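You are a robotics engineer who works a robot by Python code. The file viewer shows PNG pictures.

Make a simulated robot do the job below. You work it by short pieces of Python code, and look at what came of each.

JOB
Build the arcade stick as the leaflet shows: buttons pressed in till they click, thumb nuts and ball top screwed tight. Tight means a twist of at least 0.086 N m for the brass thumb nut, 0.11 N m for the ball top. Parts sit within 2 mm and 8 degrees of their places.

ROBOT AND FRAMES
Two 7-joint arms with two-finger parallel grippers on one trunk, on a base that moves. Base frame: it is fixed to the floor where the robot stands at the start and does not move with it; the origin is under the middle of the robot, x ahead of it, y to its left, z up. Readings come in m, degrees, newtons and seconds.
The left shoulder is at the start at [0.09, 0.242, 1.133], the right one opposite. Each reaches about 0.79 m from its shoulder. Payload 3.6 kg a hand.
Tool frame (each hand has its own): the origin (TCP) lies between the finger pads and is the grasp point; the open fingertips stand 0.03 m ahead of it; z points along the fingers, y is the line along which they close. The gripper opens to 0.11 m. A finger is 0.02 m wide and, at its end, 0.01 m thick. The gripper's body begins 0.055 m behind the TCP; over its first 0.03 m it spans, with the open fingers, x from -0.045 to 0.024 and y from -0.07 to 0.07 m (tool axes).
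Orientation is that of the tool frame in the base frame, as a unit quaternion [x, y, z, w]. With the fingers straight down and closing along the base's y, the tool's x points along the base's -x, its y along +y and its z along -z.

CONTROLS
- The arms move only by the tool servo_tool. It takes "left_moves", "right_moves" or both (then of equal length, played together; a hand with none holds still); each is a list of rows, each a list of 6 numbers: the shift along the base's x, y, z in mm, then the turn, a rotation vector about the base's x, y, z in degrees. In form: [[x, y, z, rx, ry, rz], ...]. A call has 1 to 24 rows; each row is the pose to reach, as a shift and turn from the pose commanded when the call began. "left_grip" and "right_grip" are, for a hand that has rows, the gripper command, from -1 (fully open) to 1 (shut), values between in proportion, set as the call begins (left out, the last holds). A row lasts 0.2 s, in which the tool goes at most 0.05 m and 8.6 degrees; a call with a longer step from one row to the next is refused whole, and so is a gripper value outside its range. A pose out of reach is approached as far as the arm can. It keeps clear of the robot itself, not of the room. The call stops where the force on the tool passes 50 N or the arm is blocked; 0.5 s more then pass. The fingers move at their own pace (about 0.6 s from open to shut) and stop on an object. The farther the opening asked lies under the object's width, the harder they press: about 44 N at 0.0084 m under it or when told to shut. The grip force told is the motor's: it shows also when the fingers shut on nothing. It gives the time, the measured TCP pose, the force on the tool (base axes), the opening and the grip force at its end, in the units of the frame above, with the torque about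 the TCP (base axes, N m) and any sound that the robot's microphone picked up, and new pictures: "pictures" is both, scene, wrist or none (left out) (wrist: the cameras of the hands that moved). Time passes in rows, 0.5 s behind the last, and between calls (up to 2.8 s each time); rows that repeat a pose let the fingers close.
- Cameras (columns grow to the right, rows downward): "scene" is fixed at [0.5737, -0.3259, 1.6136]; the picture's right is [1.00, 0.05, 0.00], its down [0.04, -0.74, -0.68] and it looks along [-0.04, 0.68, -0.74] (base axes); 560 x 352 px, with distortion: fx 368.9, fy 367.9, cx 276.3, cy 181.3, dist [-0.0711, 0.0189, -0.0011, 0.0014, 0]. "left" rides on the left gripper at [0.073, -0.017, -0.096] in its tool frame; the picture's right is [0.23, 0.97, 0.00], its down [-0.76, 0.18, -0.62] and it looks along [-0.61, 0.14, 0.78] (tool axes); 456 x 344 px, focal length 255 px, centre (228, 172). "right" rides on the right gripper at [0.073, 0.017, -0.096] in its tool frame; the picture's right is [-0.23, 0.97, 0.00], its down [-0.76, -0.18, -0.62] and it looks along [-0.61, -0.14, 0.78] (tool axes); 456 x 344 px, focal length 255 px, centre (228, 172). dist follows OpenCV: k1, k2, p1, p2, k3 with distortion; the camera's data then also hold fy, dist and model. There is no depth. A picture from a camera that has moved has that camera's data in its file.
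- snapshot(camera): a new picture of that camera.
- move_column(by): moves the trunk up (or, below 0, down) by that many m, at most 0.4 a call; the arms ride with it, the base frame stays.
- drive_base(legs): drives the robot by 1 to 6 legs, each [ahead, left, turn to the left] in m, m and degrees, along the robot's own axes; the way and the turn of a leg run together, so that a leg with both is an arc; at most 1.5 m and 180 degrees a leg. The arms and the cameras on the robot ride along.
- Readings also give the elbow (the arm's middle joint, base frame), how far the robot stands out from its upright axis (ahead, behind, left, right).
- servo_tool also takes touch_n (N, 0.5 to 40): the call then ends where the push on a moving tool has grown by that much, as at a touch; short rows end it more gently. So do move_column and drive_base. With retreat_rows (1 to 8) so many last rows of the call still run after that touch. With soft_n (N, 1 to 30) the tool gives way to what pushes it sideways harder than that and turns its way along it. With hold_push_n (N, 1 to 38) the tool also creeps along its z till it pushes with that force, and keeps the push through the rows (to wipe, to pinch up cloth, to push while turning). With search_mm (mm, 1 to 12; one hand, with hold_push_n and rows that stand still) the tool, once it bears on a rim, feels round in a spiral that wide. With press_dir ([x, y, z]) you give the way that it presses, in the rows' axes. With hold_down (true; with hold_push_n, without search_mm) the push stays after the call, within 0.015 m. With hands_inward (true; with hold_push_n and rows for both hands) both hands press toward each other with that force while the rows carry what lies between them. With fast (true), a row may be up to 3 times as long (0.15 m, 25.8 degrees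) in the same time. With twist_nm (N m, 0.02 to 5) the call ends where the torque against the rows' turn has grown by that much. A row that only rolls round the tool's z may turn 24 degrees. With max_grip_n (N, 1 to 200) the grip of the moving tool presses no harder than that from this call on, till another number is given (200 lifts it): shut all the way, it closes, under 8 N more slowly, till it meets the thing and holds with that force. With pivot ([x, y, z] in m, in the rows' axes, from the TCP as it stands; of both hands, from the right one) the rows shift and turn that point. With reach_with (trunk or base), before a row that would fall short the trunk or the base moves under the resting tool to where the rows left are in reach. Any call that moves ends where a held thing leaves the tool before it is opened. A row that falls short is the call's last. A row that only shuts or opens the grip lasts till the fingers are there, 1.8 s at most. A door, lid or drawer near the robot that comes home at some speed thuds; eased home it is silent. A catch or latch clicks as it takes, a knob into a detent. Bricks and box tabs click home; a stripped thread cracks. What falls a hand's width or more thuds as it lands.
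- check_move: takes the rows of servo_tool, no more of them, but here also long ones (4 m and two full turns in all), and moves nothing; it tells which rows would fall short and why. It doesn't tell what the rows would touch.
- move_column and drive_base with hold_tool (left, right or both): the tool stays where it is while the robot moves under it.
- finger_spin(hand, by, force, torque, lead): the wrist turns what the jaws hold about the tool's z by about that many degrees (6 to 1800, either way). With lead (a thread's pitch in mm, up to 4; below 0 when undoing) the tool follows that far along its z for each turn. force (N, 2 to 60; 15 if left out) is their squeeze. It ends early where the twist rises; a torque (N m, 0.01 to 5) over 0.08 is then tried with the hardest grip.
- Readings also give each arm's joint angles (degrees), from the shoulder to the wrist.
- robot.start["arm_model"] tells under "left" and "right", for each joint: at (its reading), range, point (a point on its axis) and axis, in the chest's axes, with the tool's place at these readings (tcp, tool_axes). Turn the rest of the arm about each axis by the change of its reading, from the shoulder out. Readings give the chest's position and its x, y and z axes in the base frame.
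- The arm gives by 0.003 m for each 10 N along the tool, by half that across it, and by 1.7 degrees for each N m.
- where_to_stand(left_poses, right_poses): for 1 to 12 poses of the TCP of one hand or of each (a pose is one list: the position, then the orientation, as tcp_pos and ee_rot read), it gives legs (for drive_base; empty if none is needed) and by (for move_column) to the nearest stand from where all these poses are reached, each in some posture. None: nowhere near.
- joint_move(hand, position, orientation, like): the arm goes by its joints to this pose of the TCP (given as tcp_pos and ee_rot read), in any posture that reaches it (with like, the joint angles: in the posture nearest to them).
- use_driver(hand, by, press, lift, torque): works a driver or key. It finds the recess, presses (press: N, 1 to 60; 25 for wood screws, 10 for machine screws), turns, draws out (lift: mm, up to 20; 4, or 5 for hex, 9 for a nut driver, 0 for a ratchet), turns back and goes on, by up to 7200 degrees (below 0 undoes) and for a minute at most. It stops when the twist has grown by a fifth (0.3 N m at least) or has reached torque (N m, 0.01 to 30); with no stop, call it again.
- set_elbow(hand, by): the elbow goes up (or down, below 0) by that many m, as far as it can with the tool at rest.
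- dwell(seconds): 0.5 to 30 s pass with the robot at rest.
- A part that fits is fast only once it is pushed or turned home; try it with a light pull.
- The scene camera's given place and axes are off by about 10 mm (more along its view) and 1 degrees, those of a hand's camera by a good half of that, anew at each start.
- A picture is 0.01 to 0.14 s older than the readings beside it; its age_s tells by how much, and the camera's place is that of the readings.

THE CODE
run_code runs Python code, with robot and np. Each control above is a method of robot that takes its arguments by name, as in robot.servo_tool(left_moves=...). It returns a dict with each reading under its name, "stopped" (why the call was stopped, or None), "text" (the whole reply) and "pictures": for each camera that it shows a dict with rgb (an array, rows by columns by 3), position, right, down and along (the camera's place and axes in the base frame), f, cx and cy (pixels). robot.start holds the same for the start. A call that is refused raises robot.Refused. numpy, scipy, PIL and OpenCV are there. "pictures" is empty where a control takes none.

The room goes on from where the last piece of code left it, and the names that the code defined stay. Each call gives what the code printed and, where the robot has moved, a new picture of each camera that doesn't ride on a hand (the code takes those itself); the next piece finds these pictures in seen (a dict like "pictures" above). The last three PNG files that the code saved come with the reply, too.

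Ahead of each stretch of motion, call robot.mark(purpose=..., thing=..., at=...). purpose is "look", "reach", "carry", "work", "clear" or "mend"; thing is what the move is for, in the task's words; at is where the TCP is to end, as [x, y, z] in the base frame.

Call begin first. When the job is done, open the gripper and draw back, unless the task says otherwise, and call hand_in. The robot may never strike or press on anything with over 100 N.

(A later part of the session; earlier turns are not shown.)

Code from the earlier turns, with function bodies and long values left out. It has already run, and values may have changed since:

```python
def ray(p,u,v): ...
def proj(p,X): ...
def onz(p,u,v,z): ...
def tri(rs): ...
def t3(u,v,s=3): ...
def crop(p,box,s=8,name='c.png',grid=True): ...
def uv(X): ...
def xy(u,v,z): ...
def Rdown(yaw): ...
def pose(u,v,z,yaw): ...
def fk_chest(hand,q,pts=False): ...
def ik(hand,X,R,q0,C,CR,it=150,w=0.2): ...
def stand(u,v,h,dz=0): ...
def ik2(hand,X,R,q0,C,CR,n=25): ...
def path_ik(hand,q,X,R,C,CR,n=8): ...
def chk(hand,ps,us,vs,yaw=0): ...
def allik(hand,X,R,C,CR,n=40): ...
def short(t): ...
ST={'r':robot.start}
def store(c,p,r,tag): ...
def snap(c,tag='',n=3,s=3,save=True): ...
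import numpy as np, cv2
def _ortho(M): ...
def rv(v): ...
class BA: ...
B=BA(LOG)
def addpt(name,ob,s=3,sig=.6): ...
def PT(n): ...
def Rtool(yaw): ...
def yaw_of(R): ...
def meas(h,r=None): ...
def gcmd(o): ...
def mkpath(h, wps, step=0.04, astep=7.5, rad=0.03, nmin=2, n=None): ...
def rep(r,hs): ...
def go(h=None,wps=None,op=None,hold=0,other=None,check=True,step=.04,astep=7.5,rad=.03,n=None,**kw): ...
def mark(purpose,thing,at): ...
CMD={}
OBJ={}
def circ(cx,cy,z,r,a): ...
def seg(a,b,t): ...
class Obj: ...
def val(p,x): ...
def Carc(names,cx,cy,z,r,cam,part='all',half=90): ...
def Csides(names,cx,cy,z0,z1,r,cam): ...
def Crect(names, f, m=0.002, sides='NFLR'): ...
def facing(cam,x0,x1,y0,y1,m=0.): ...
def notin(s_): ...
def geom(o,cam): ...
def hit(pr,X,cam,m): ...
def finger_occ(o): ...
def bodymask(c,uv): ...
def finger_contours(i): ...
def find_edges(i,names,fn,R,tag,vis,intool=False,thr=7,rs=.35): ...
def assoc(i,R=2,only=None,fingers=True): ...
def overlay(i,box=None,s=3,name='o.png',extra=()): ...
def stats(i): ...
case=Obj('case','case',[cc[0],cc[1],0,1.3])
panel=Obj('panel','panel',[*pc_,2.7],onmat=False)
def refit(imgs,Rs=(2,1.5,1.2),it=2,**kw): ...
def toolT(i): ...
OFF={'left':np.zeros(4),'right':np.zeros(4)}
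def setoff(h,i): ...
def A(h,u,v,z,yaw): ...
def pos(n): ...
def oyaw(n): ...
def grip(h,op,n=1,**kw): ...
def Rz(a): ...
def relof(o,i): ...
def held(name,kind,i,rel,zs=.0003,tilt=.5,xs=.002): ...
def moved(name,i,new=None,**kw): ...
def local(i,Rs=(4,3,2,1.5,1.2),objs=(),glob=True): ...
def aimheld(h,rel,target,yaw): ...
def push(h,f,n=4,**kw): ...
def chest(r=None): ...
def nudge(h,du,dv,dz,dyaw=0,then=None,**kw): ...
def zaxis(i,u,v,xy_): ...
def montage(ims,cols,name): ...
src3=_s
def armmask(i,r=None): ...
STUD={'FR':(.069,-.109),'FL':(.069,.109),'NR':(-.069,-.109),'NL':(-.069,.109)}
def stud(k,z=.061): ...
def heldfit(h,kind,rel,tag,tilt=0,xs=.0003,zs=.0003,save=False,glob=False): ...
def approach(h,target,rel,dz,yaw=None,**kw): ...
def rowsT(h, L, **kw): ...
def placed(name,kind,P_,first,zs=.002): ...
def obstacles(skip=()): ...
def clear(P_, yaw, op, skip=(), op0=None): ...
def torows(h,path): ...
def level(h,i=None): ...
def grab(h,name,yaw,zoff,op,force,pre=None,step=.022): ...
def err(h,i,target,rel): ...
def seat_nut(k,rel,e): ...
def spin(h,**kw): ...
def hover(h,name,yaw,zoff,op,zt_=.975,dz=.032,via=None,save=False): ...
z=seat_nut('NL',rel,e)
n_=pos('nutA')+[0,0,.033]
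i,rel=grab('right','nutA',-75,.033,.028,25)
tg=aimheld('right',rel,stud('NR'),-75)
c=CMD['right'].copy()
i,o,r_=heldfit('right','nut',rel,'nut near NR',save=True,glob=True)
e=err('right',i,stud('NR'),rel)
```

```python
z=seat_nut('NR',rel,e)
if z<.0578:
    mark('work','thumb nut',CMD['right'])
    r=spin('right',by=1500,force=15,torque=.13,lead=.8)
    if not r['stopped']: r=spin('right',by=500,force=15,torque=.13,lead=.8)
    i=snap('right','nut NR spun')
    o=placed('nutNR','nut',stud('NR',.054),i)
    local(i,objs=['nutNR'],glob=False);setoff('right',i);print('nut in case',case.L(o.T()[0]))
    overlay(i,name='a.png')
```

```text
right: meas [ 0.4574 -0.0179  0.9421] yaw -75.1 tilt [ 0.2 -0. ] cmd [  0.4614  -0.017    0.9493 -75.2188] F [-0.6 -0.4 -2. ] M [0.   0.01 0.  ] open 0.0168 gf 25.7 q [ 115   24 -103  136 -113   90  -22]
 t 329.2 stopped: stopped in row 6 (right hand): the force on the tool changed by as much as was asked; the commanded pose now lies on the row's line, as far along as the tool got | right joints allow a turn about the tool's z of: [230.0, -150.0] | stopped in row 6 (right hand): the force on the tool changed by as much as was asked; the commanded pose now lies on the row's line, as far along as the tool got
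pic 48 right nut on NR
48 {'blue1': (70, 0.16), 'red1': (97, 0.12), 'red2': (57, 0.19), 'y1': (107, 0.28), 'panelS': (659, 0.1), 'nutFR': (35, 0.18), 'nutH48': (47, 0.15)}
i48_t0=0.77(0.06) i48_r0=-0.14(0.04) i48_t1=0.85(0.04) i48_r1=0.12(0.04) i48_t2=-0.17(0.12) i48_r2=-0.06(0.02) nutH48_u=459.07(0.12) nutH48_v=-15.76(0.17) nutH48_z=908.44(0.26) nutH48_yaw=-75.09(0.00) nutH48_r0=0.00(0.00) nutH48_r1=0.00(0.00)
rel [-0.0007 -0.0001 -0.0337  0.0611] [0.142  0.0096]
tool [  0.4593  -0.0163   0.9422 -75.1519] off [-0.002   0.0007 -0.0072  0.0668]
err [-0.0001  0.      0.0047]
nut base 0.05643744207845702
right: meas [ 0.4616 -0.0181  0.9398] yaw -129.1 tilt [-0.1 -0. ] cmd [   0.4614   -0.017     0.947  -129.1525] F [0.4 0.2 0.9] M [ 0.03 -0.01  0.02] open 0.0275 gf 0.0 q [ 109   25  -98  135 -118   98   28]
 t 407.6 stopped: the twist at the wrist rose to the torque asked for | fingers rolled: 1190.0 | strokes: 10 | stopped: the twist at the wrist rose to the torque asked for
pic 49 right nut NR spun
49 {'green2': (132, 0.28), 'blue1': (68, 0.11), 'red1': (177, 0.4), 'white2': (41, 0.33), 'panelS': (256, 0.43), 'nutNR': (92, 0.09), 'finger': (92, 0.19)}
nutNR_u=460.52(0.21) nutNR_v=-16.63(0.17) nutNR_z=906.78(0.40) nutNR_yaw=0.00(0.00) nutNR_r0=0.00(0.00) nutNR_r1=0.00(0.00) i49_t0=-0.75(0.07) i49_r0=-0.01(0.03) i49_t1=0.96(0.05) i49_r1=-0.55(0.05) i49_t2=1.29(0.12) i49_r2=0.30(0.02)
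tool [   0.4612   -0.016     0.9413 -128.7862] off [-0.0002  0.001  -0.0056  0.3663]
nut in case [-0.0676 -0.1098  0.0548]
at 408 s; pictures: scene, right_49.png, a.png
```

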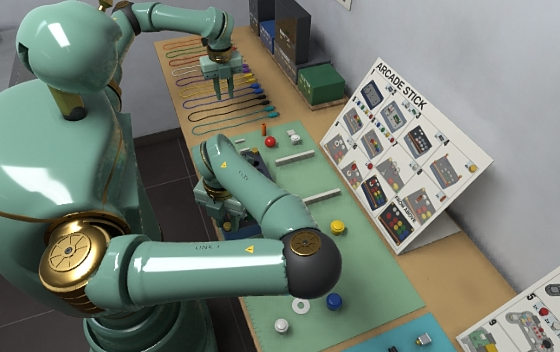

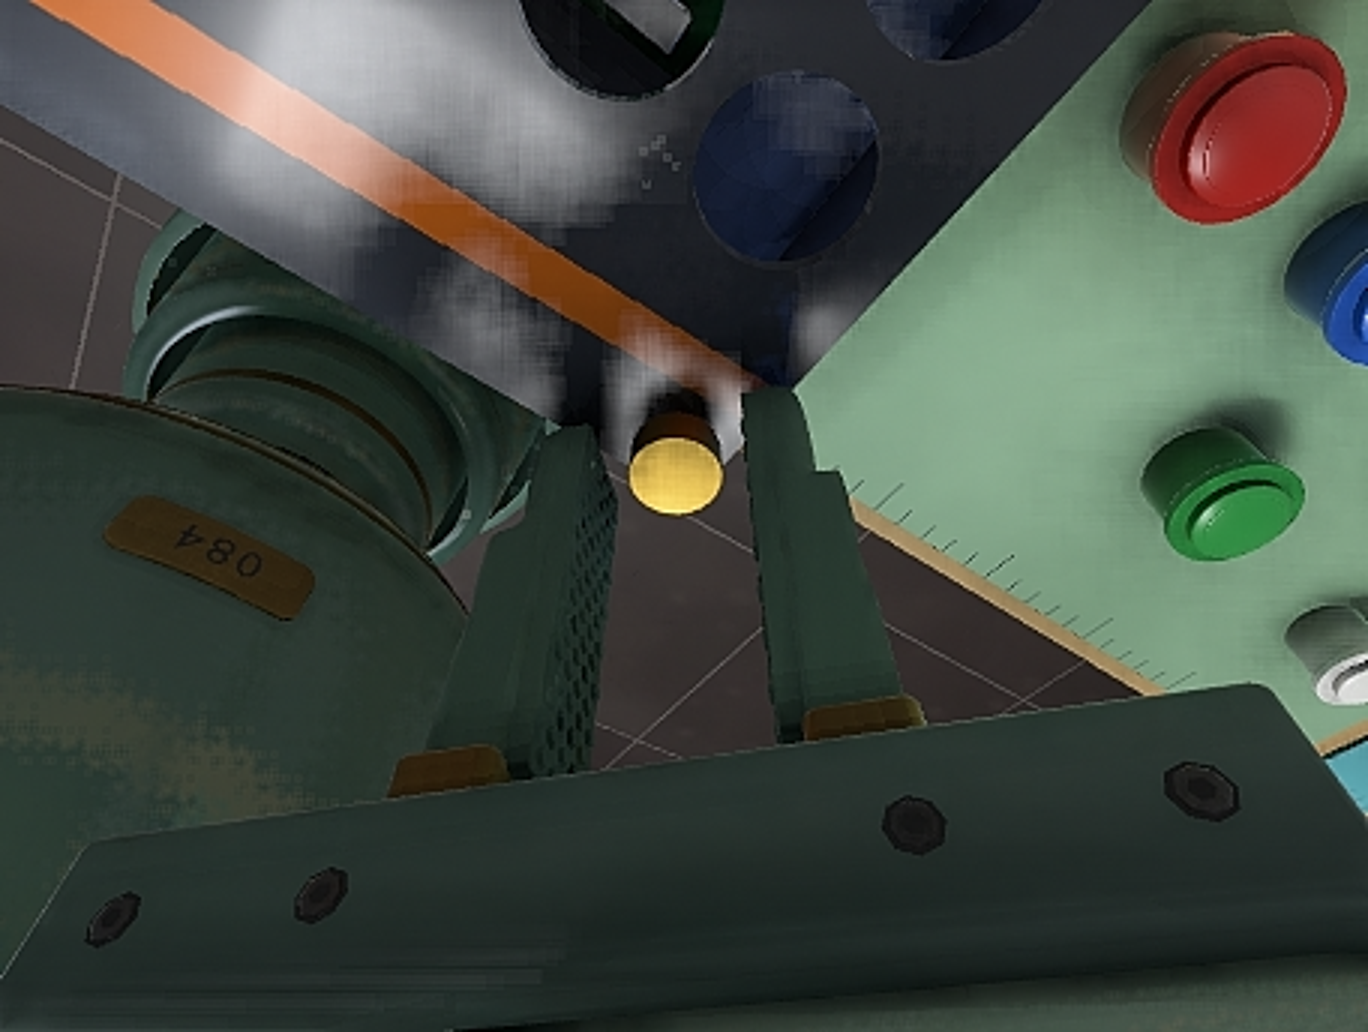

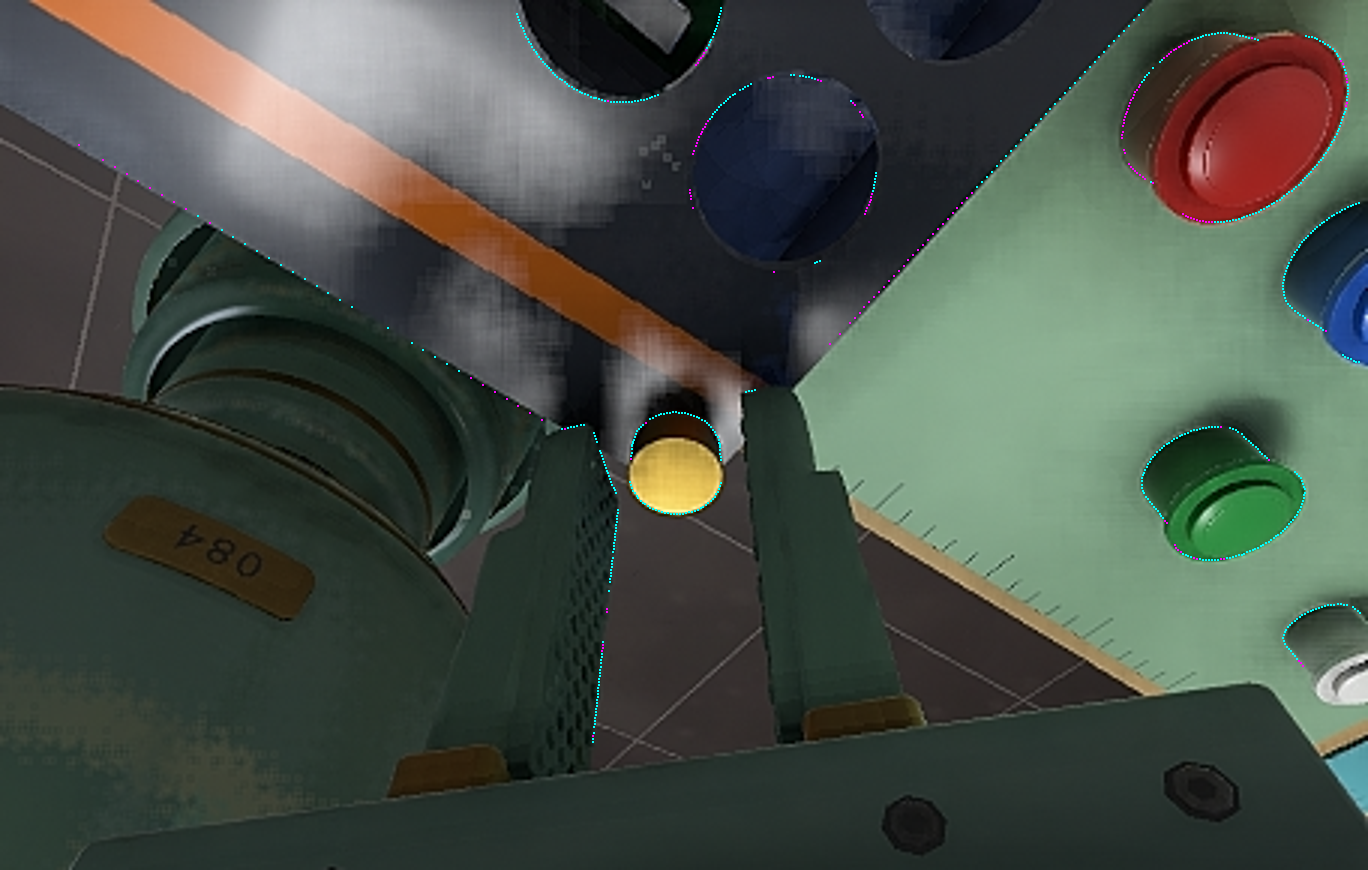

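```python
src6=r'''
class Part(Obj):
    def __init__(s,name,kind,loc,parent,first):
        s.name=name;s.kind=kind;s.loc=loc;s.parent=parent;s.first=first;s.last=10**6;s.imgs=None;s.skip=set();s.onmat=False
        s.n=[f'{loc}_{a}' for a in('u','v','z','yaw')];s.pn=[f'{parent}_{a}' for a in('u','v','yaw')];s.names=s.n+s.pn+['zt'];OBJ[name]=s
    def T(s,p=None):
        p=p or B.p;u,v,y=[p[n] for n in s.pn];a,b,z,w=[p[n] for n in s.n];c,sn=np.cos(y),np.sin(y);c2,s2=np.cos(y+w),np.sin(y+w)
        return np.array([u+c*a-sn*b,v+sn*a+c*b,z+p['zt']]),np.array([[c2,-s2,0],[s2,c2,0],[0,0,1]])
LOC={};ASM={'name':None,'parts':{}}
def addloc(loc,kind,x,sig,**attr):
    for a,v,sg in zip(('u','v','z','yaw'),x,sig):B.add(f'{loc}_{a}',v,sg)
    LOC[loc]=(kind,attr)
def mkpart(loc,first):
    kind,attr=LOC[loc];o=Part(f"{loc}@{ASM['name']}",kind,loc,ASM['name'],first)
    for k,v in attr.items():setattr(o,k,v)
    ASM['parts'][loc]=o;return o
def epoch(first,sig=.0008,asig=.4,init=None):
    global case,panel
    old=init if init is not None else [B.p[f"{ASM['name']}_{a}"] for a in('u','v','yaw')]
    for o in ASM['parts'].values():o.last=first-1
    ASM['name']=f'asm{first}';ASM['parts']={}
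    for a,v,sg in zip(('u','v','yaw'),old,(sig,sig,np.radians(asig))):B.add(f"{ASM['name']}_{a}",v,sg)
    for loc in LOC:mkpart(loc,first)
    case=ASM['parts']['Lcase'];panel=ASM['parts']['Lpanel']
    return ASM['name']
def stats(i):
    D={}
    for b in B.edges:
        if b['i']==i:D.setdefault(b['tag'].split('@')[0],[]).append(B.res(b))
    print(i,' '.join(f"{k}:{len(np.concatenate(v))}/{np.median(np.abs(np.concatenate(v))):.2f}" for k,v in D.items()))
def local(i,Rs=(4,3,2,1.5,1.2),objs=(),glob=True,verbose=True):
    B.img(i);pre=tuple([f'i{i}_']+[o+'_' for o in objs])
    for R_ in Rs:
        assoc(i,R_);B.solve(2,free=lambda n:n.startswith(pre),blocks=[b for b in B.edges if b['i']==i])
    if glob:B.solve(1)
    stats(i)
    if verbose:print('  ',' '.join(f"{n}={B.p[n]*(180/np.pi if n.endswith(('yaw','_r0','_r1','_r2')) else 1000):.2f}" for n in B.p if n.startswith(pre) and B.pr[n][1]>0))
'''
exec(src6)
case0=OBJ['case'];cy=B.p['case_yaw']
B.edges=[b for b in B.edges if b['i']!=49];B.solve(1)
addloc('Lcase','case',[0,0,0,0],[0,0,0,0],covered=True,nutted=True)
FILLED=set()
addloc('Lpanel','panel',[*case0.L(pos('panelS')),B.p['panelS_yaw']-B.p['case_yaw']],[.00015,.00015,.00015,.001],seated=True,filled=FILLED)
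addloc('Lstick','stick',[*case0.L(pos('stickS')),0],[.0002,.0002,.0002,0],covered=True)
for k in STUD:addloc('Ln'+k,'nut',[*STUD[k],.054,0],[.00015,.00015,.002,0])
print(case0.L(pos('panelS')),case0.L(pos('stickS')))
for n in('case','panelS','stickS','nutFR','nutFL','nutNL','nutNR'):OBJ[n].last=48
nm=epoch(49,.004,2,init=[B.p['case_u'],B.p['case_v'],B.p['case_yaw']])
for k in range(3):B.p[f'i49_t{k}']=0;B.p[f'i49_r{k}']=0
local(49,Rs=(6,5,4,3,2,1.5,1.2),objs=[nm],glob=False);setoff('right',49);B.show('case_u','case_v','case_yaw')
overlay(49,name='a.png')
for n in ['red1','red2','y1','y2','blue1','blue2','green2','white2','green1','white1']:
    print(n,pos(n),[(y,float(clear(pos(n)+[0,0,.045],y,.046,[n])[0])) for y in range(-150,1,30)])
```

```text
[ 0.0006 -0.0002  0.054 ] [-0.0048  0.0699  0.0073]
49 green2:132/0.12 blue1:68/0.11 red1:189/0.13 white2:39/0.33 Lpanel:302/0.09 LnNR:91/0.10 finger:93/0.18
   i49_t0=1.20 i49_r0=-0.01 i49_t1=0.28 i49_r1=0.09 i49_t2=0.91 i49_r2=-0.06 asm49_u=527.23 asm49_v=93.78 asm49_yaw=1.91
tool [   0.4631   -0.0166    0.941  -129.1443] off [ 0.0018  0.0004 -0.006   0.0082]
case_u=525.61(0.00) case_v=94.64(0.00) case_yaw=1.29(0.00)
red1 [ 0.5684 -0.0737  0.852 ] [(-150, 9.0), (-120, 19.9), (-90, 22.1), (-60, 21.8), (-30, 10.8), (0, 9.3)]
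red2 [ 0.6488 -0.1344  0.852 ] [(-150, 1.5), (-120, 15.6), (-90, 23.3), (-60, 23.0), (-30, 7.5), (0, 1.8)]
y1 [ 0.6415 -0.0816  0.852 ] [(-150, 1.5), (-120, 15.6), (-90, 22.1), (-60, 23.0), (-30, 7.5), (0, 1.8)]
y2 [ 0.7181 -0.0734  0.852 ] [(-150, 44.0), (-120, 28.5), (-90, 25.7), (-60, 25.3), (-30, 36.9), (0, 48.5)]
blue1 [ 0.5745 -0.134   0.852 ] [(-150, 9.0), (-120, 22.6), (-90, 11.3), (-60, 11.2), (-30, 12.8), (0, 9.3)]
blue2 [ 0.6313 -0.2454  0.852 ] [(-150, 63.9), (-120, 74.8), (-90, 73.3), (-60, 68.9), (-30, 60.1), (0, 60.3)]
green2 [ 0.5189 -0.1621  0.852 ] [(-150, 39.3), (-120, 25.7), (-90, 11.3), (-60, 11.2), (-30, 13.4), (0, 29.1)]
white2 [ 0.5101 -0.2599  0.852 ] [(-150, 48.8), (-120, 62.9), (-90, 70.3), (-60, 57.2), (-30, 46.4), (0, 46.8)]
green1 [0.5049 0.2754 0.852 ] [(-150, 23.6), (-120, 33.4), (-90, 51.0), (-60, 35.3), (-30, 24.3), (0, 23.4)]
white1 [0.7344 0.2641 0.852 ] [(-150, 29.6), (-120, 24.2), (-90, 24.5), (-60, 28.4), (-30, 30.5), (0, 29.9)]
at 408 s; pictures: a.png
```

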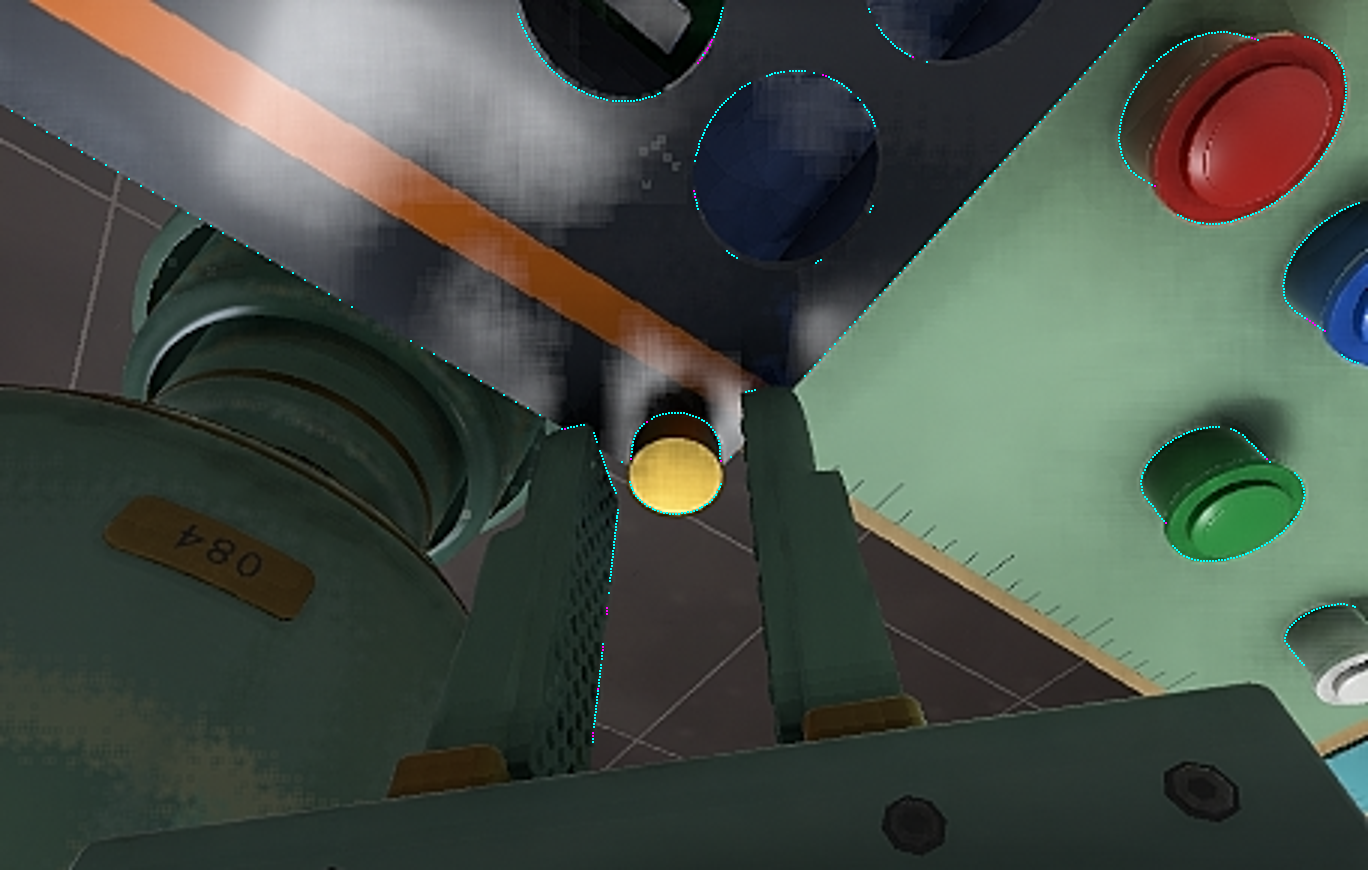

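```python
src3=src3.replace("        if not getattr(o,'inserted',False):\n","        if getattr(o,'inserted',False): C.append(Carc([rf],0,0,.0202,rf,cam,'near',75))\n        else:\n")
_keep=(Obj,stats);exec(src3.replace("OBJ={}\n","",1));Obj,stats=_keep
def hole(k,z=0): return panel.W([B.p[f'h{k}_x'],B.p[f'h{k}_y'],z])
def heldfit(h,kind,rel,tag,tilt=0,xs=.0003,zs=.0003,save=False,glob=False,ep=False):
    i=snap(h,tag,save=save);nm=f'{kind}H{i}';objs=[nm]
    if ep:objs.append(epoch(i))
    o=held(nm,kind,i,rel,tilt=tilt,xs=xs,zs=zs);local(i,objs=objs,Rs=(4,3,2,1.5,1.2) if ep else (3,2,1.5,1.2),glob=glob,verbose=ep);r_,tl=relof(o,i);print('rel',r_[:3],tl);setoff(h,i)
    return i,o,r_
def hover(h,name,yaw,zoff,op,zt_=.975,dz=.032,via=None,save=False,other=None):
    p_=pos(name)+[0,0,zoff];tg=A(h,*p_,yaw);c=CMD[h].copy();z=zt_-OFF[h][2]
    go(h,[(c[0],c[1],z,c[3])]+(via or [])+[(tg[0],tg[1],z,tg[3]),tg+[0,0,dz,0]],op=op,rad=.03,other=other)
    i=snap(h,'over '+name,save=save);local(i,glob=False,Rs=(3,2,1.5,1.2),verbose=False);setoff(h,i);return i
def carry(h,target,rel,yaw,dz,zt_,via=None,other=None):
    tg=aimheld(h,rel,target,yaw);c=CMD[h].copy();z=zt_-OFF[h][2]
    go(h,[(c[0],c[1],z,c[3])]+(via or [])+[(tg[0],tg[1],z,tg[3]),tg+[0,0,dz,0]],rad=.03,other=other)
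mark('reach','red button',pos('red1')+[0,0,.046])
level('right',49)
i=hover('right','red1',-90,.046,.046,zt_=.972,dz=.025)
level('right',i)
i,rel=grab('right','red1',-90,.046,.046,20)
mark('carry','red button',hole('r0',.032))
carry('right',hole('r0'),rel,-90,.005,.98)
i,o,r_=heldfit('right','bt',rel,'red over r0',tilt=1,save=True,ep=True)
e=err('right',i,hole('r0'),rel);overlay(i,name='a.png');print(panel.L(o.T()[0]))
```

```text
levelling by [-0.05 -0.23 -0.  ]
right: meas [ 0.5682 -0.076   0.9233] yaw -90.4 tilt [-0.1  0.1] cmd [  0.5666  -0.0741   0.929  -90.0082] F [-0.1 -0.4 -0.3] M [-0.05  0.01  0.01] open 0.0453 gf 0.1 q [ 112   35 -107  120 -114   91  -34]
 t 409.8 stopped: None | right joints allow a turn about the tool's z of: [240.0, -140.0]
pic 50 right over red1
50 green2:71/0.12 blue1:115/0.13 red1:127/0.12 red2:98/0.08 y1:161/0.10 y2:59/0.14 washer:68/0.10 Lpanel:490/0.09 LnFR:100/0.19 finger:122/0.17
tool [  0.5679  -0.0746   0.9231 -90.4268] off [ 0.0013 -0.0005 -0.0059 -0.4186]
levelling by [-0.05 -0.11 -0.  ]
clearance (np.float64(22.1), 'y1')
right: meas [ 0.5679 -0.0747  0.8988] yaw -90.0 tilt [-0.2  0. ] cmd [  0.5671  -0.0732   0.9039 -89.5814] F [ 0.6 -0.3  0.7] M [ 0.03 -0.04 -0.02] open 0.0453 gf 0.1 q [ 109   35 -109  119 -117   88  -33]
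 t 410.9 stopped: None | right joints allow a turn about the tool's z of: [240.0, -140.0]
right: meas [ 0.5684 -0.0735  0.8971] yaw -89.8 tilt [ 0.4 -0.2] cmd [  0.5671  -0.0732   0.9039 -89.5814] F [ 0.9 -0.2  0. ] M [-0.01  0.01 -0.04] open 0.0321 gf 17.1 q [ 109   35 -109  120 -117   88  -32]
 t 412.4 stopped: None | right joints allow a turn about the tool's z of: [240.0, -140.0]
pic 51 right red1 gripped
51 green2:25/0.39 blue1:76/0.13 red2:145/0.17 y1:177/0.15 Lpanel:455/0.10 LnFR:186/0.18 red1G:110/0.18
   red1G_u=567.64 red1G_v=-73.73 i51_t0=-0.52 i51_r0=-0.01 i51_t1=0.05 i51_r1=0.05 i51_t2=0.51 i51_r2=-0.06
rel [ 0.0001 -0.0002 -0.0461 89.9341]
tool [  0.5676  -0.0735   0.8981 -89.9332] off [ 0.0005 -0.0003 -0.0058 -0.3519]
right: meas [0.5413 0.1084 0.9559] yaw -89.8 tilt [ 0.4 -0.2] cmd [  0.5409   0.1085   0.9629 -89.6481] F [ 0.3 -0.3 -0.7] M [0.   0.   0.02] open 0.0321 gf 17.1 q [ 113    3  -99  101 -109   95  -22]
 t 414.7 stopped: None | right joints allow a turn about the tool's z of: [220.0, -150.0]
pic 52 right red over r0
52 y1:30/0.14 y2:54/0.20 Lpanel:750/0.15 Lstick:84/0.15 LnNL:38/0.24 btH52:118/0.10
   asm52_u=526.86 asm52_v=92.99 asm52_yaw=1.95 i52_t0=-0.33 i52_r0=0.08 i52_t1=0.14 i52_r1=-0.00 i52_t2=1.20 i52_r2=-0.05 btH52_u=541.62 btH52_v=108.84 btH52_z=911.57 btH52_r0=0.27 btH52_r1=-0.17
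rel [ 0.     -0.0002 -0.0459] [0.307  0.1815]
tool [  0.5415   0.1089   0.9575 -89.9003] off [ 0.0006  0.0004 -0.0054 -0.2522]
err [-0.0008 -0.0014 -0.0054]
[0.0146 0.0155 0.0056]
at 415 s; pictures: scene, right_52.png, a.png
```

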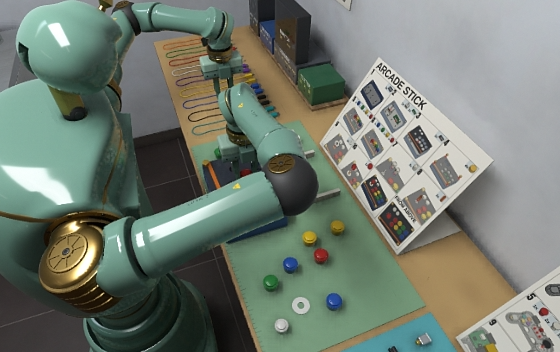

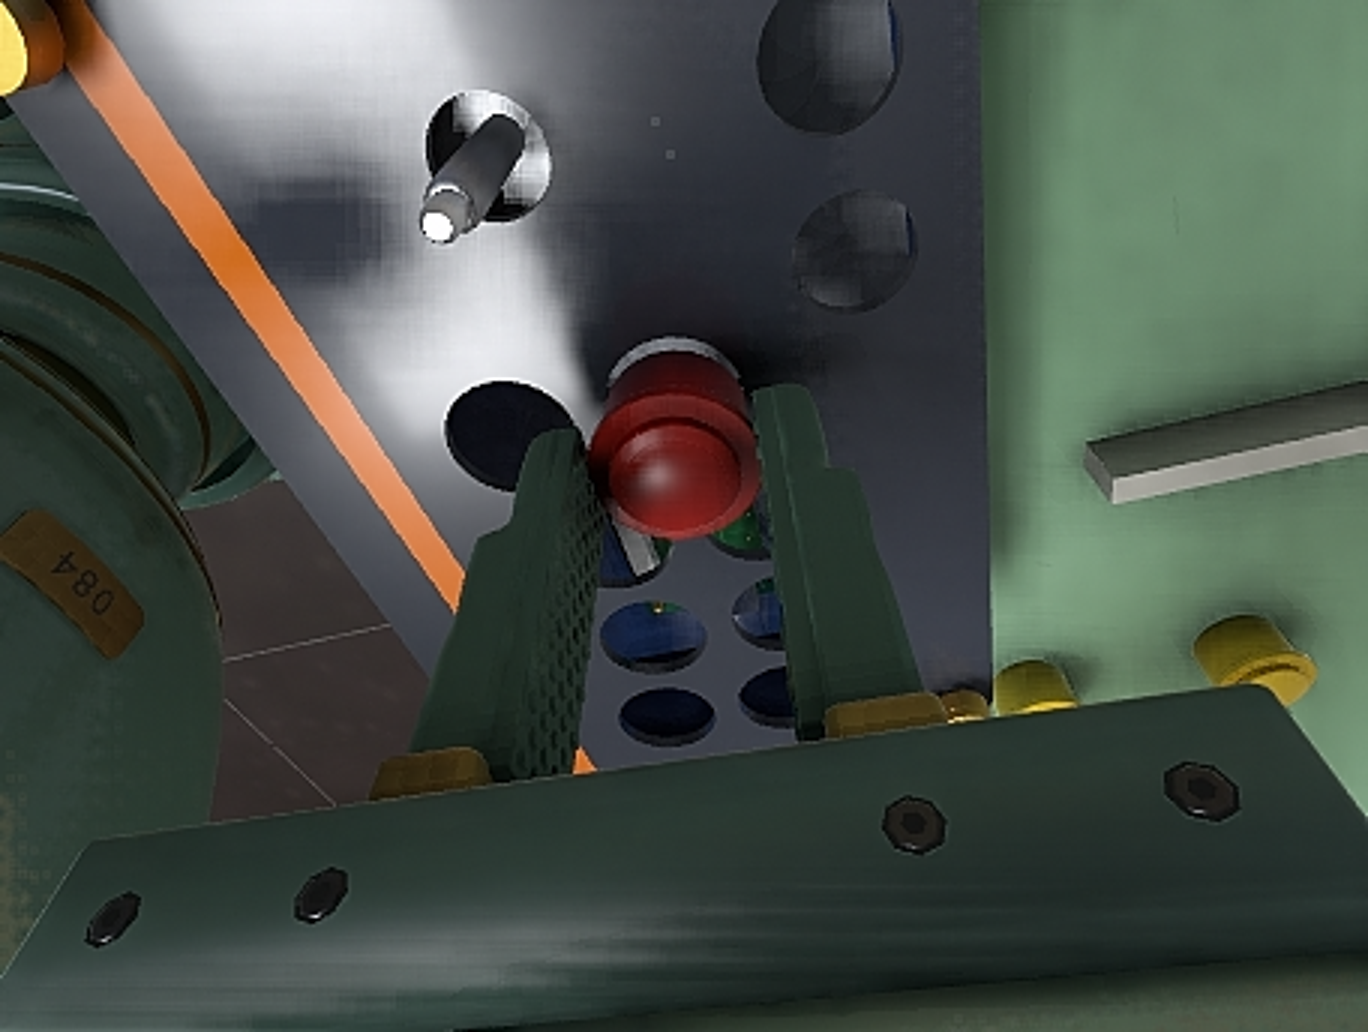

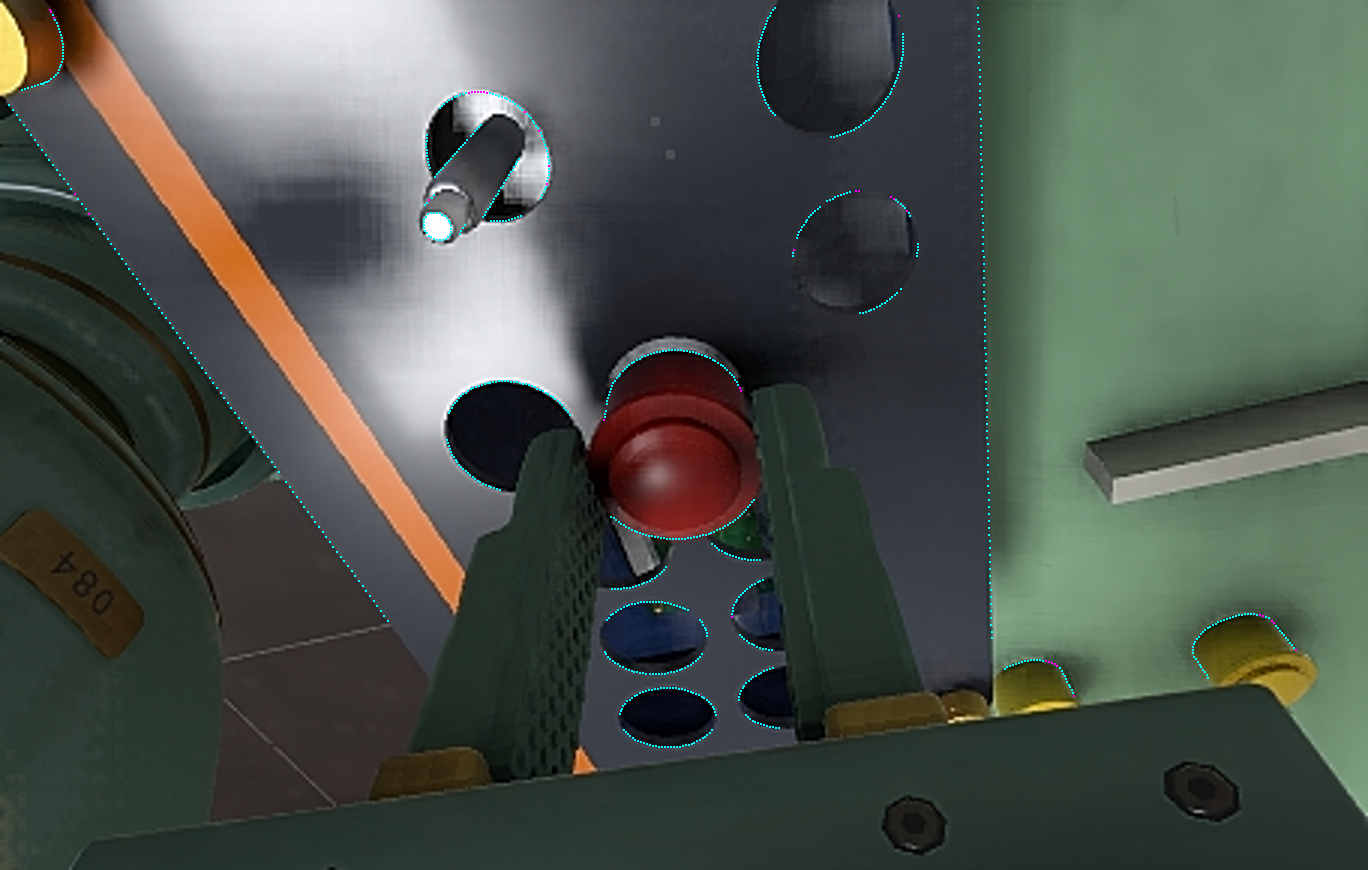

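```python
nudge('right',e[0],e[1],e[2]+.003,0,then=-.017,st=.003,touch_n=3)
i,o,r_=heldfit('right','bt',rel,'red in r0',tilt=1,save=True,ep=True)
e=err('right',i,hole('r0'),rel);print(panel.L(o.T()[0]))
```

```text
right: meas [0.5407 0.1067 0.9369] yaw -89.8 tilt [ 0.3 -0.1] cmd [  0.5402   0.107    0.9434 -89.6481] F [0.7 1.9 0.4] M [ 0.05 -0.02  0.  ] open 0.0321 gf 16.9 q [ 111    3 -101  102 -111   94  -21]
 t 416.5 stopped: None | right joints allow a turn about the tool's z of: [220.0, -150.0]
pic 53 right red in r0
53 y1:13/0.14 y2:33/0.08 Lpanel:722/0.13 Lstick:104/0.19 btH53:54/0.11
   asm53_u=527.37 asm53_v=92.96 asm53_yaw=2.05 i53_t0=0.46 i53_r0=0.01 i53_t1=-0.53 i53_r1=-0.04 i53_t2=1.53 i53_r2=0.06 btH53_u=541.51 btH53_v=106.78 btH53_z=892.09 btH53_r0=0.11 btH53_r1=-0.15
rel [ 0.0001 -0.     -0.0461] [0.1411 0.2272]
tool [  0.5412   0.1069   0.9382 -89.7714] off [ 0.0011 -0.0001 -0.0053 -0.1233]
err [-0.      0.0005  0.0139]
[ 0.014   0.0135 -0.0139]
at 416 s; pictures: scene, right_53.png
```

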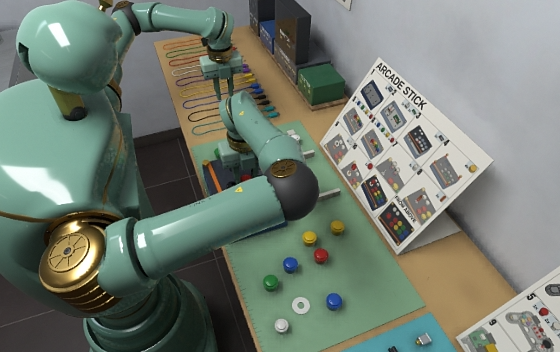

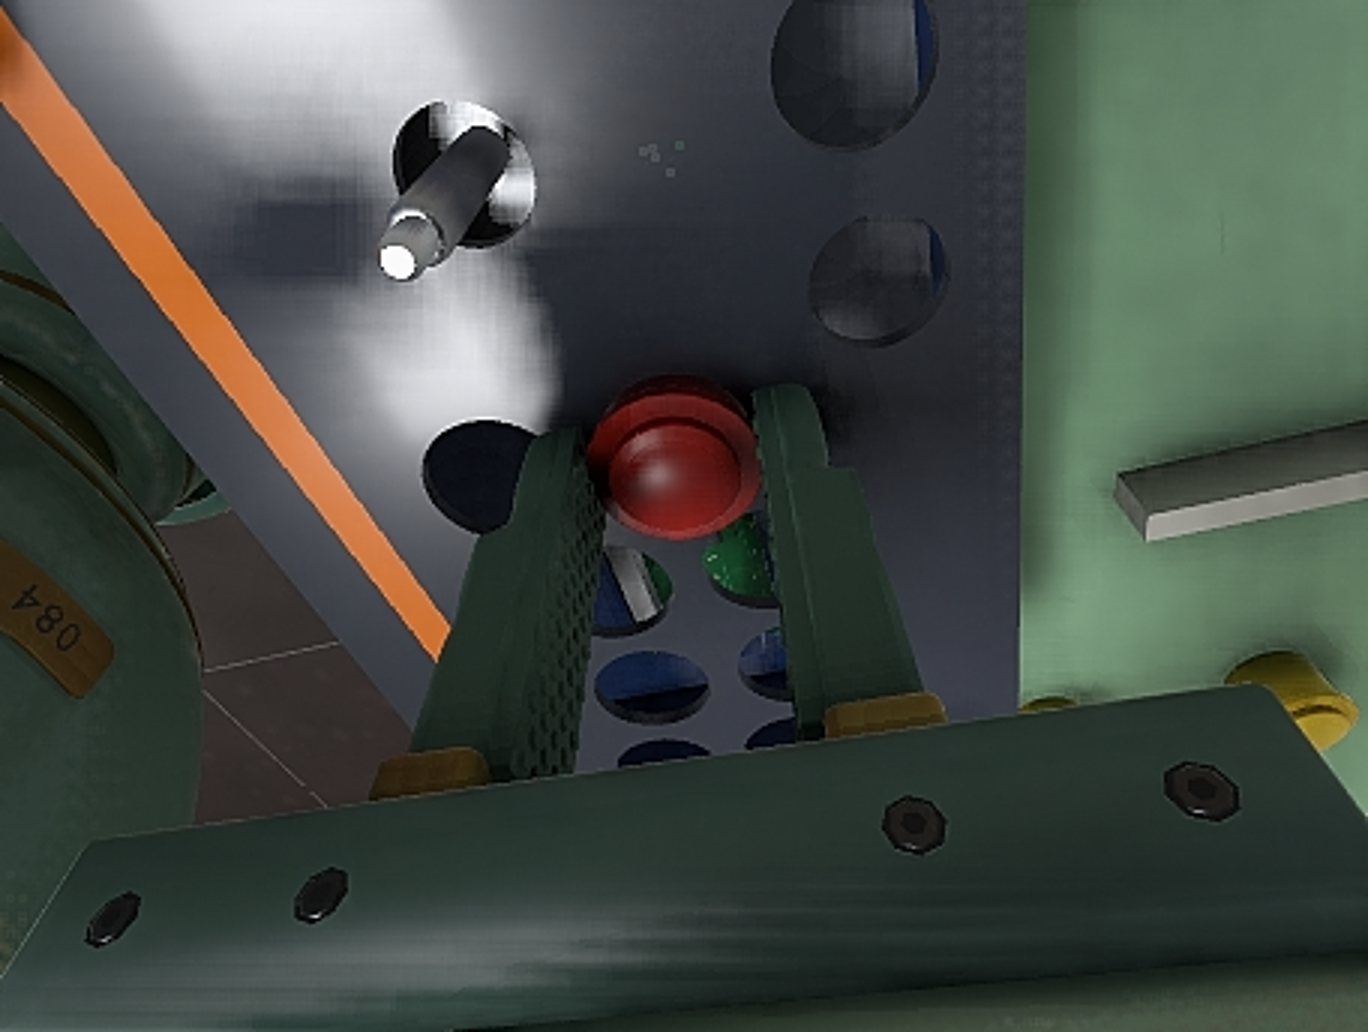

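```python
mark('work','red button',hole('r0',.039))
grip('right',.040)
go('right',[CMD['right']+[0,0,.018,0]],step=.012)
def restfit(h,k,kind,tag,z0=-.017,save=True):
    i=snap(h,tag,save=save);nm=f'{kind}R{i}';o=Obj(nm,kind,[*hole(k,z0),0],imgs={i},onmat=False,sig=(.0003,.0003,.004,0));o.inserted=True
    local(i,objs=[nm],Rs=(5,4,3,2,1.5,1.2),glob=False,verbose=False);setoff(h,i);L=panel.L(o.T()[0]);print('button',L,'rim gap mm',round((L[2]+.020)*1000,2));return i,L[2]+.020
i,gap=restfit('right','r0','bt','red rest');overlay(i,(170,80,290,190),9,name='a.png')
```

```text
right: meas [0.5403 0.1064 0.9367] yaw -89.8 tilt [ 0.4 -0.2] cmd [  0.5402   0.107    0.9434 -89.6481] F [-0.4 -0.5  0.3] M [ 0.04 -0.03 -0.01] open 0.0405 gf 0.0 q [ 111    3 -101  102 -111   94  -21]
 t 417.1 stopped: None | right joints allow a turn about the tool's z of: [220.0, -150.0]
right: meas [0.5411 0.107  0.9549] yaw -89.8 tilt [0.3 0.1] cmd [  0.5402   0.107    0.9614 -89.6481] F [-0.8 -0.6 -0.5] M [-0.03  0.04  0.  ] open 0.0405 gf 0.1 q [ 113    3  -99  102 -109   95  -22]
 t 418.4 stopped: None | right joints allow a turn about the tool's z of: [220.0, -150.0]
pic 54 right red rest
54 y1:17/0.41 y2:55/0.22 Lpanel:892/0.16 Lstick:83/0.17 LnNL:35/0.26 btR54:147/0.39 finger:98/0.39
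tool [  0.5412   0.1069   0.9558 -89.8475] off [ 0.0011 -0.0001 -0.0056 -0.1994]
button [ 0.0136  0.0134 -0.0194] rim gap mm 0.58
at 418 s; pictures: scene, right_54.png, a.png
```

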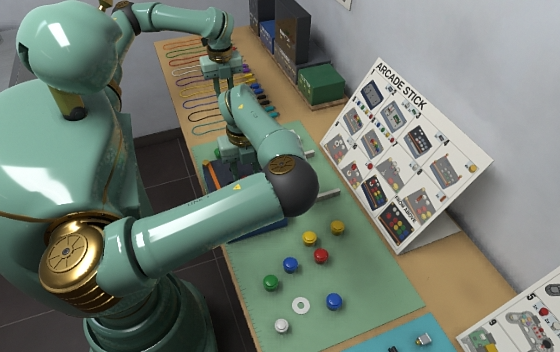

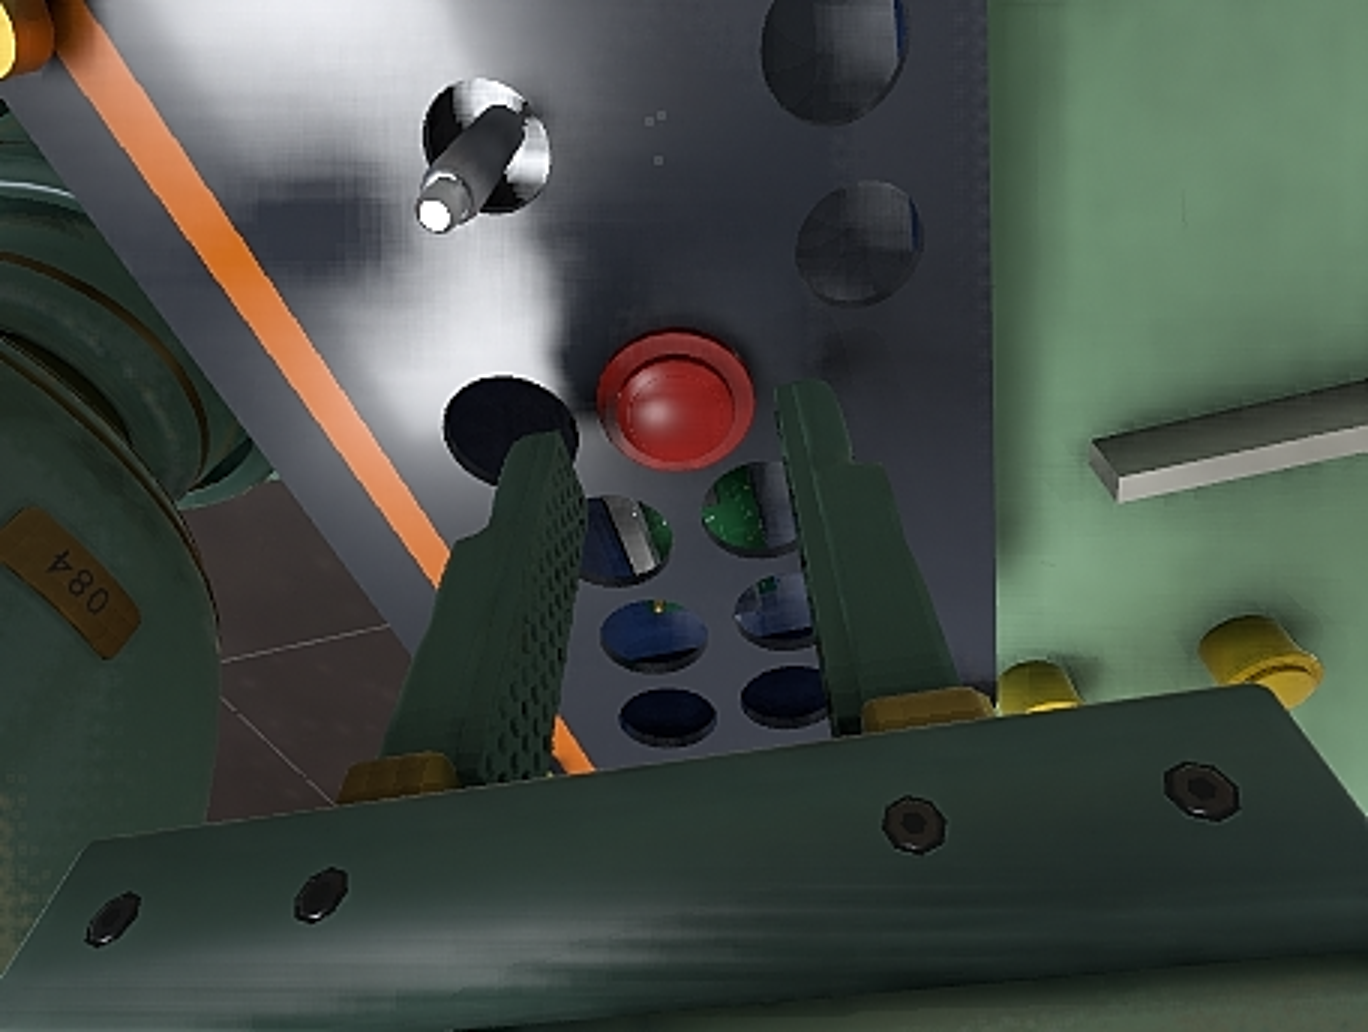

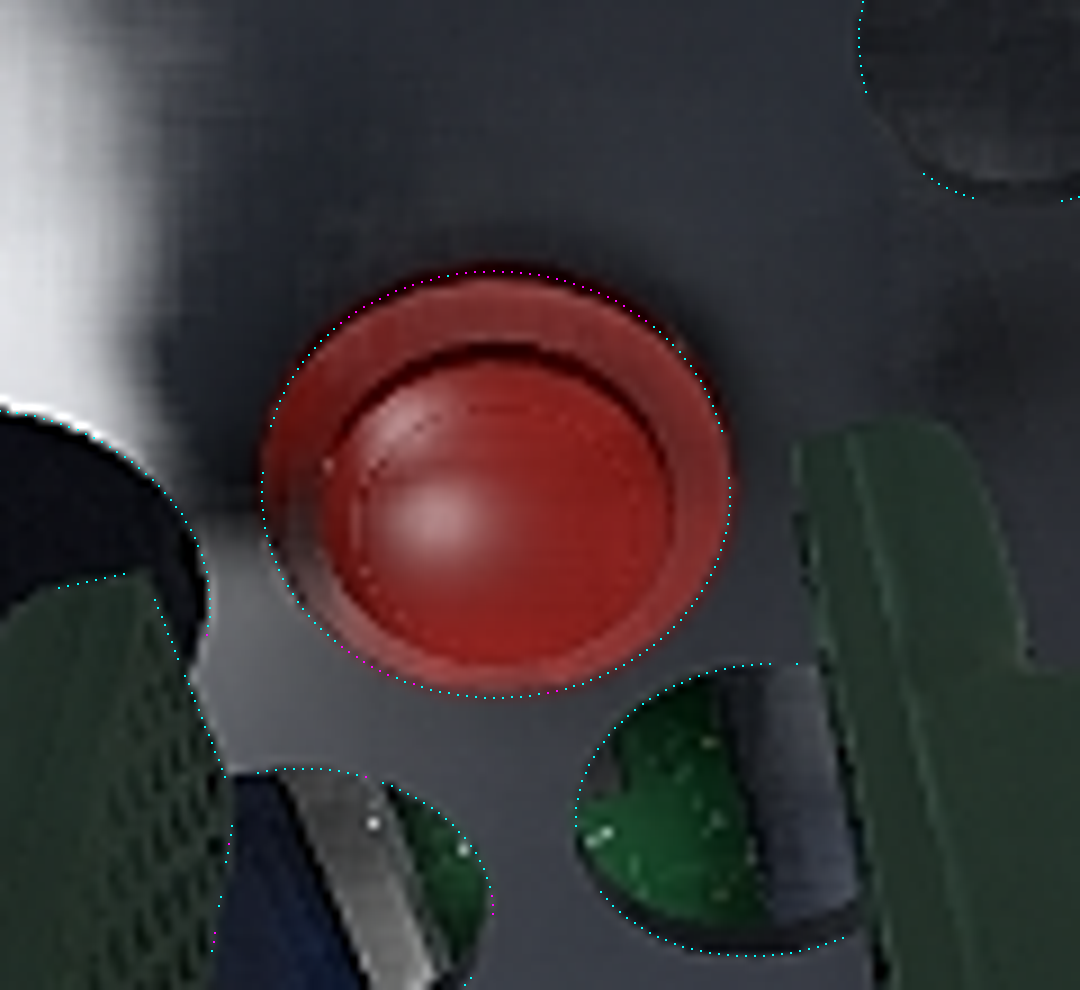

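```python
src3=src3.replace("C.append(Carc([rf],0,0,.0202,rf,cam,'near',75))","C.append(Carc([rf,hf],0,0,hf,lambda p:p[rf]-.0003,cam,'near',70))")
_keep=(Obj,stats);exec(src3.replace("OBJ={}\n","",1));Obj,stats=_keep
local(54,objs=['btR54'],Rs=(2,1.5,1.2),glob=False);print(panel.L(pos('btR54')))
grip('right',.001,max_grip_n=200)
r=nudge('right',0,.0004,-.003,0,then=-.009,st=.003,touch_n=2)
r=push('right',20,5)
i=snap('right','pressed r0');local(i,glob=False,verbose=False);setoff('right',i);print('fingertip over panel',panel.L(B.tool(i)[0])[2]-.03)
```

```text
54 y1:17/0.40 y2:55/0.22 Lpanel:892/0.16 Lstick:83/0.18 LnNL:35/0.26 btR54:144/0.21 finger:98/0.39
   btR54_u=541.55 btR54_v=108.14 btR54_z=887.74 i54_t0=-0.04 i54_r0=-0.00 i54_t1=-0.61 i54_r1=0.04 i54_t2=0.70 i54_r2=-0.01
[ 0.0141  0.0149 -0.0182]
right: meas [0.5407 0.1067 0.9549] yaw -89.8 tilt [0.3 0.1] cmd [  0.5402   0.107    0.9614 -89.6481] F [-0.1 -0.7 -0.1] M [-0.01 -0.02 -0.02] open 0.0002 gf 32.7 q [ 113    3  -99  102 -109   95  -22]
 t 419.0 stopped: None | right joints allow a turn about the tool's z of: [220.0, -150.0]
right: meas [0.5401 0.1072 0.9458] yaw -89.8 tilt [0.3 0. ] cmd [  0.5402   0.1074   0.9514 -89.6481] F [ 0.6  0.9 -1.1] M [ 0.02  0.   -0.02] open 0.0002 gf 32.4 q [ 112    3 -100  102 -110   94  -21]
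 t 420.6 stopped: stopped in row 4 (right hand): the force on the tool changed by as much as was asked; the commanded pose now lies on the row's line, as far along as the tool got | right joints allow a turn about the tool's z of: [220.0, -150.0] | heard: snap | stopped in row 4 (right hand): the force on the tool changed by as much as was asked; the commanded pose now lies on the row's line, as far along as the tool got
right: meas [0.5414 0.1075 0.9438] yaw -89.8 tilt [0.4 0.2] cmd [  0.5414   0.1075   0.9438 -89.8256] F [ 0.5  0.1 19. ] M [-0.03  0.09  0.  ] open 0.0002 gf 33.2 q [ 111    3 -100  102 -110   94  -21]
 t 421.9 stopped: None | right joints allow a turn about the tool's z of: [220.0, -150.0]
pic 55 right pressed r0
55 y1:22/0.17 y2:40/0.15 Lpanel:666/0.14 Lstick:97/0.15 finger:16/0.09
tool [  0.5411   0.1072   0.9445 -89.8309] off [-0.0003 -0.0003  0.0007 -0.0053]
fingertip over panel 0.00850451449338388
at 422 s; pictures: scene, right_55.png
```

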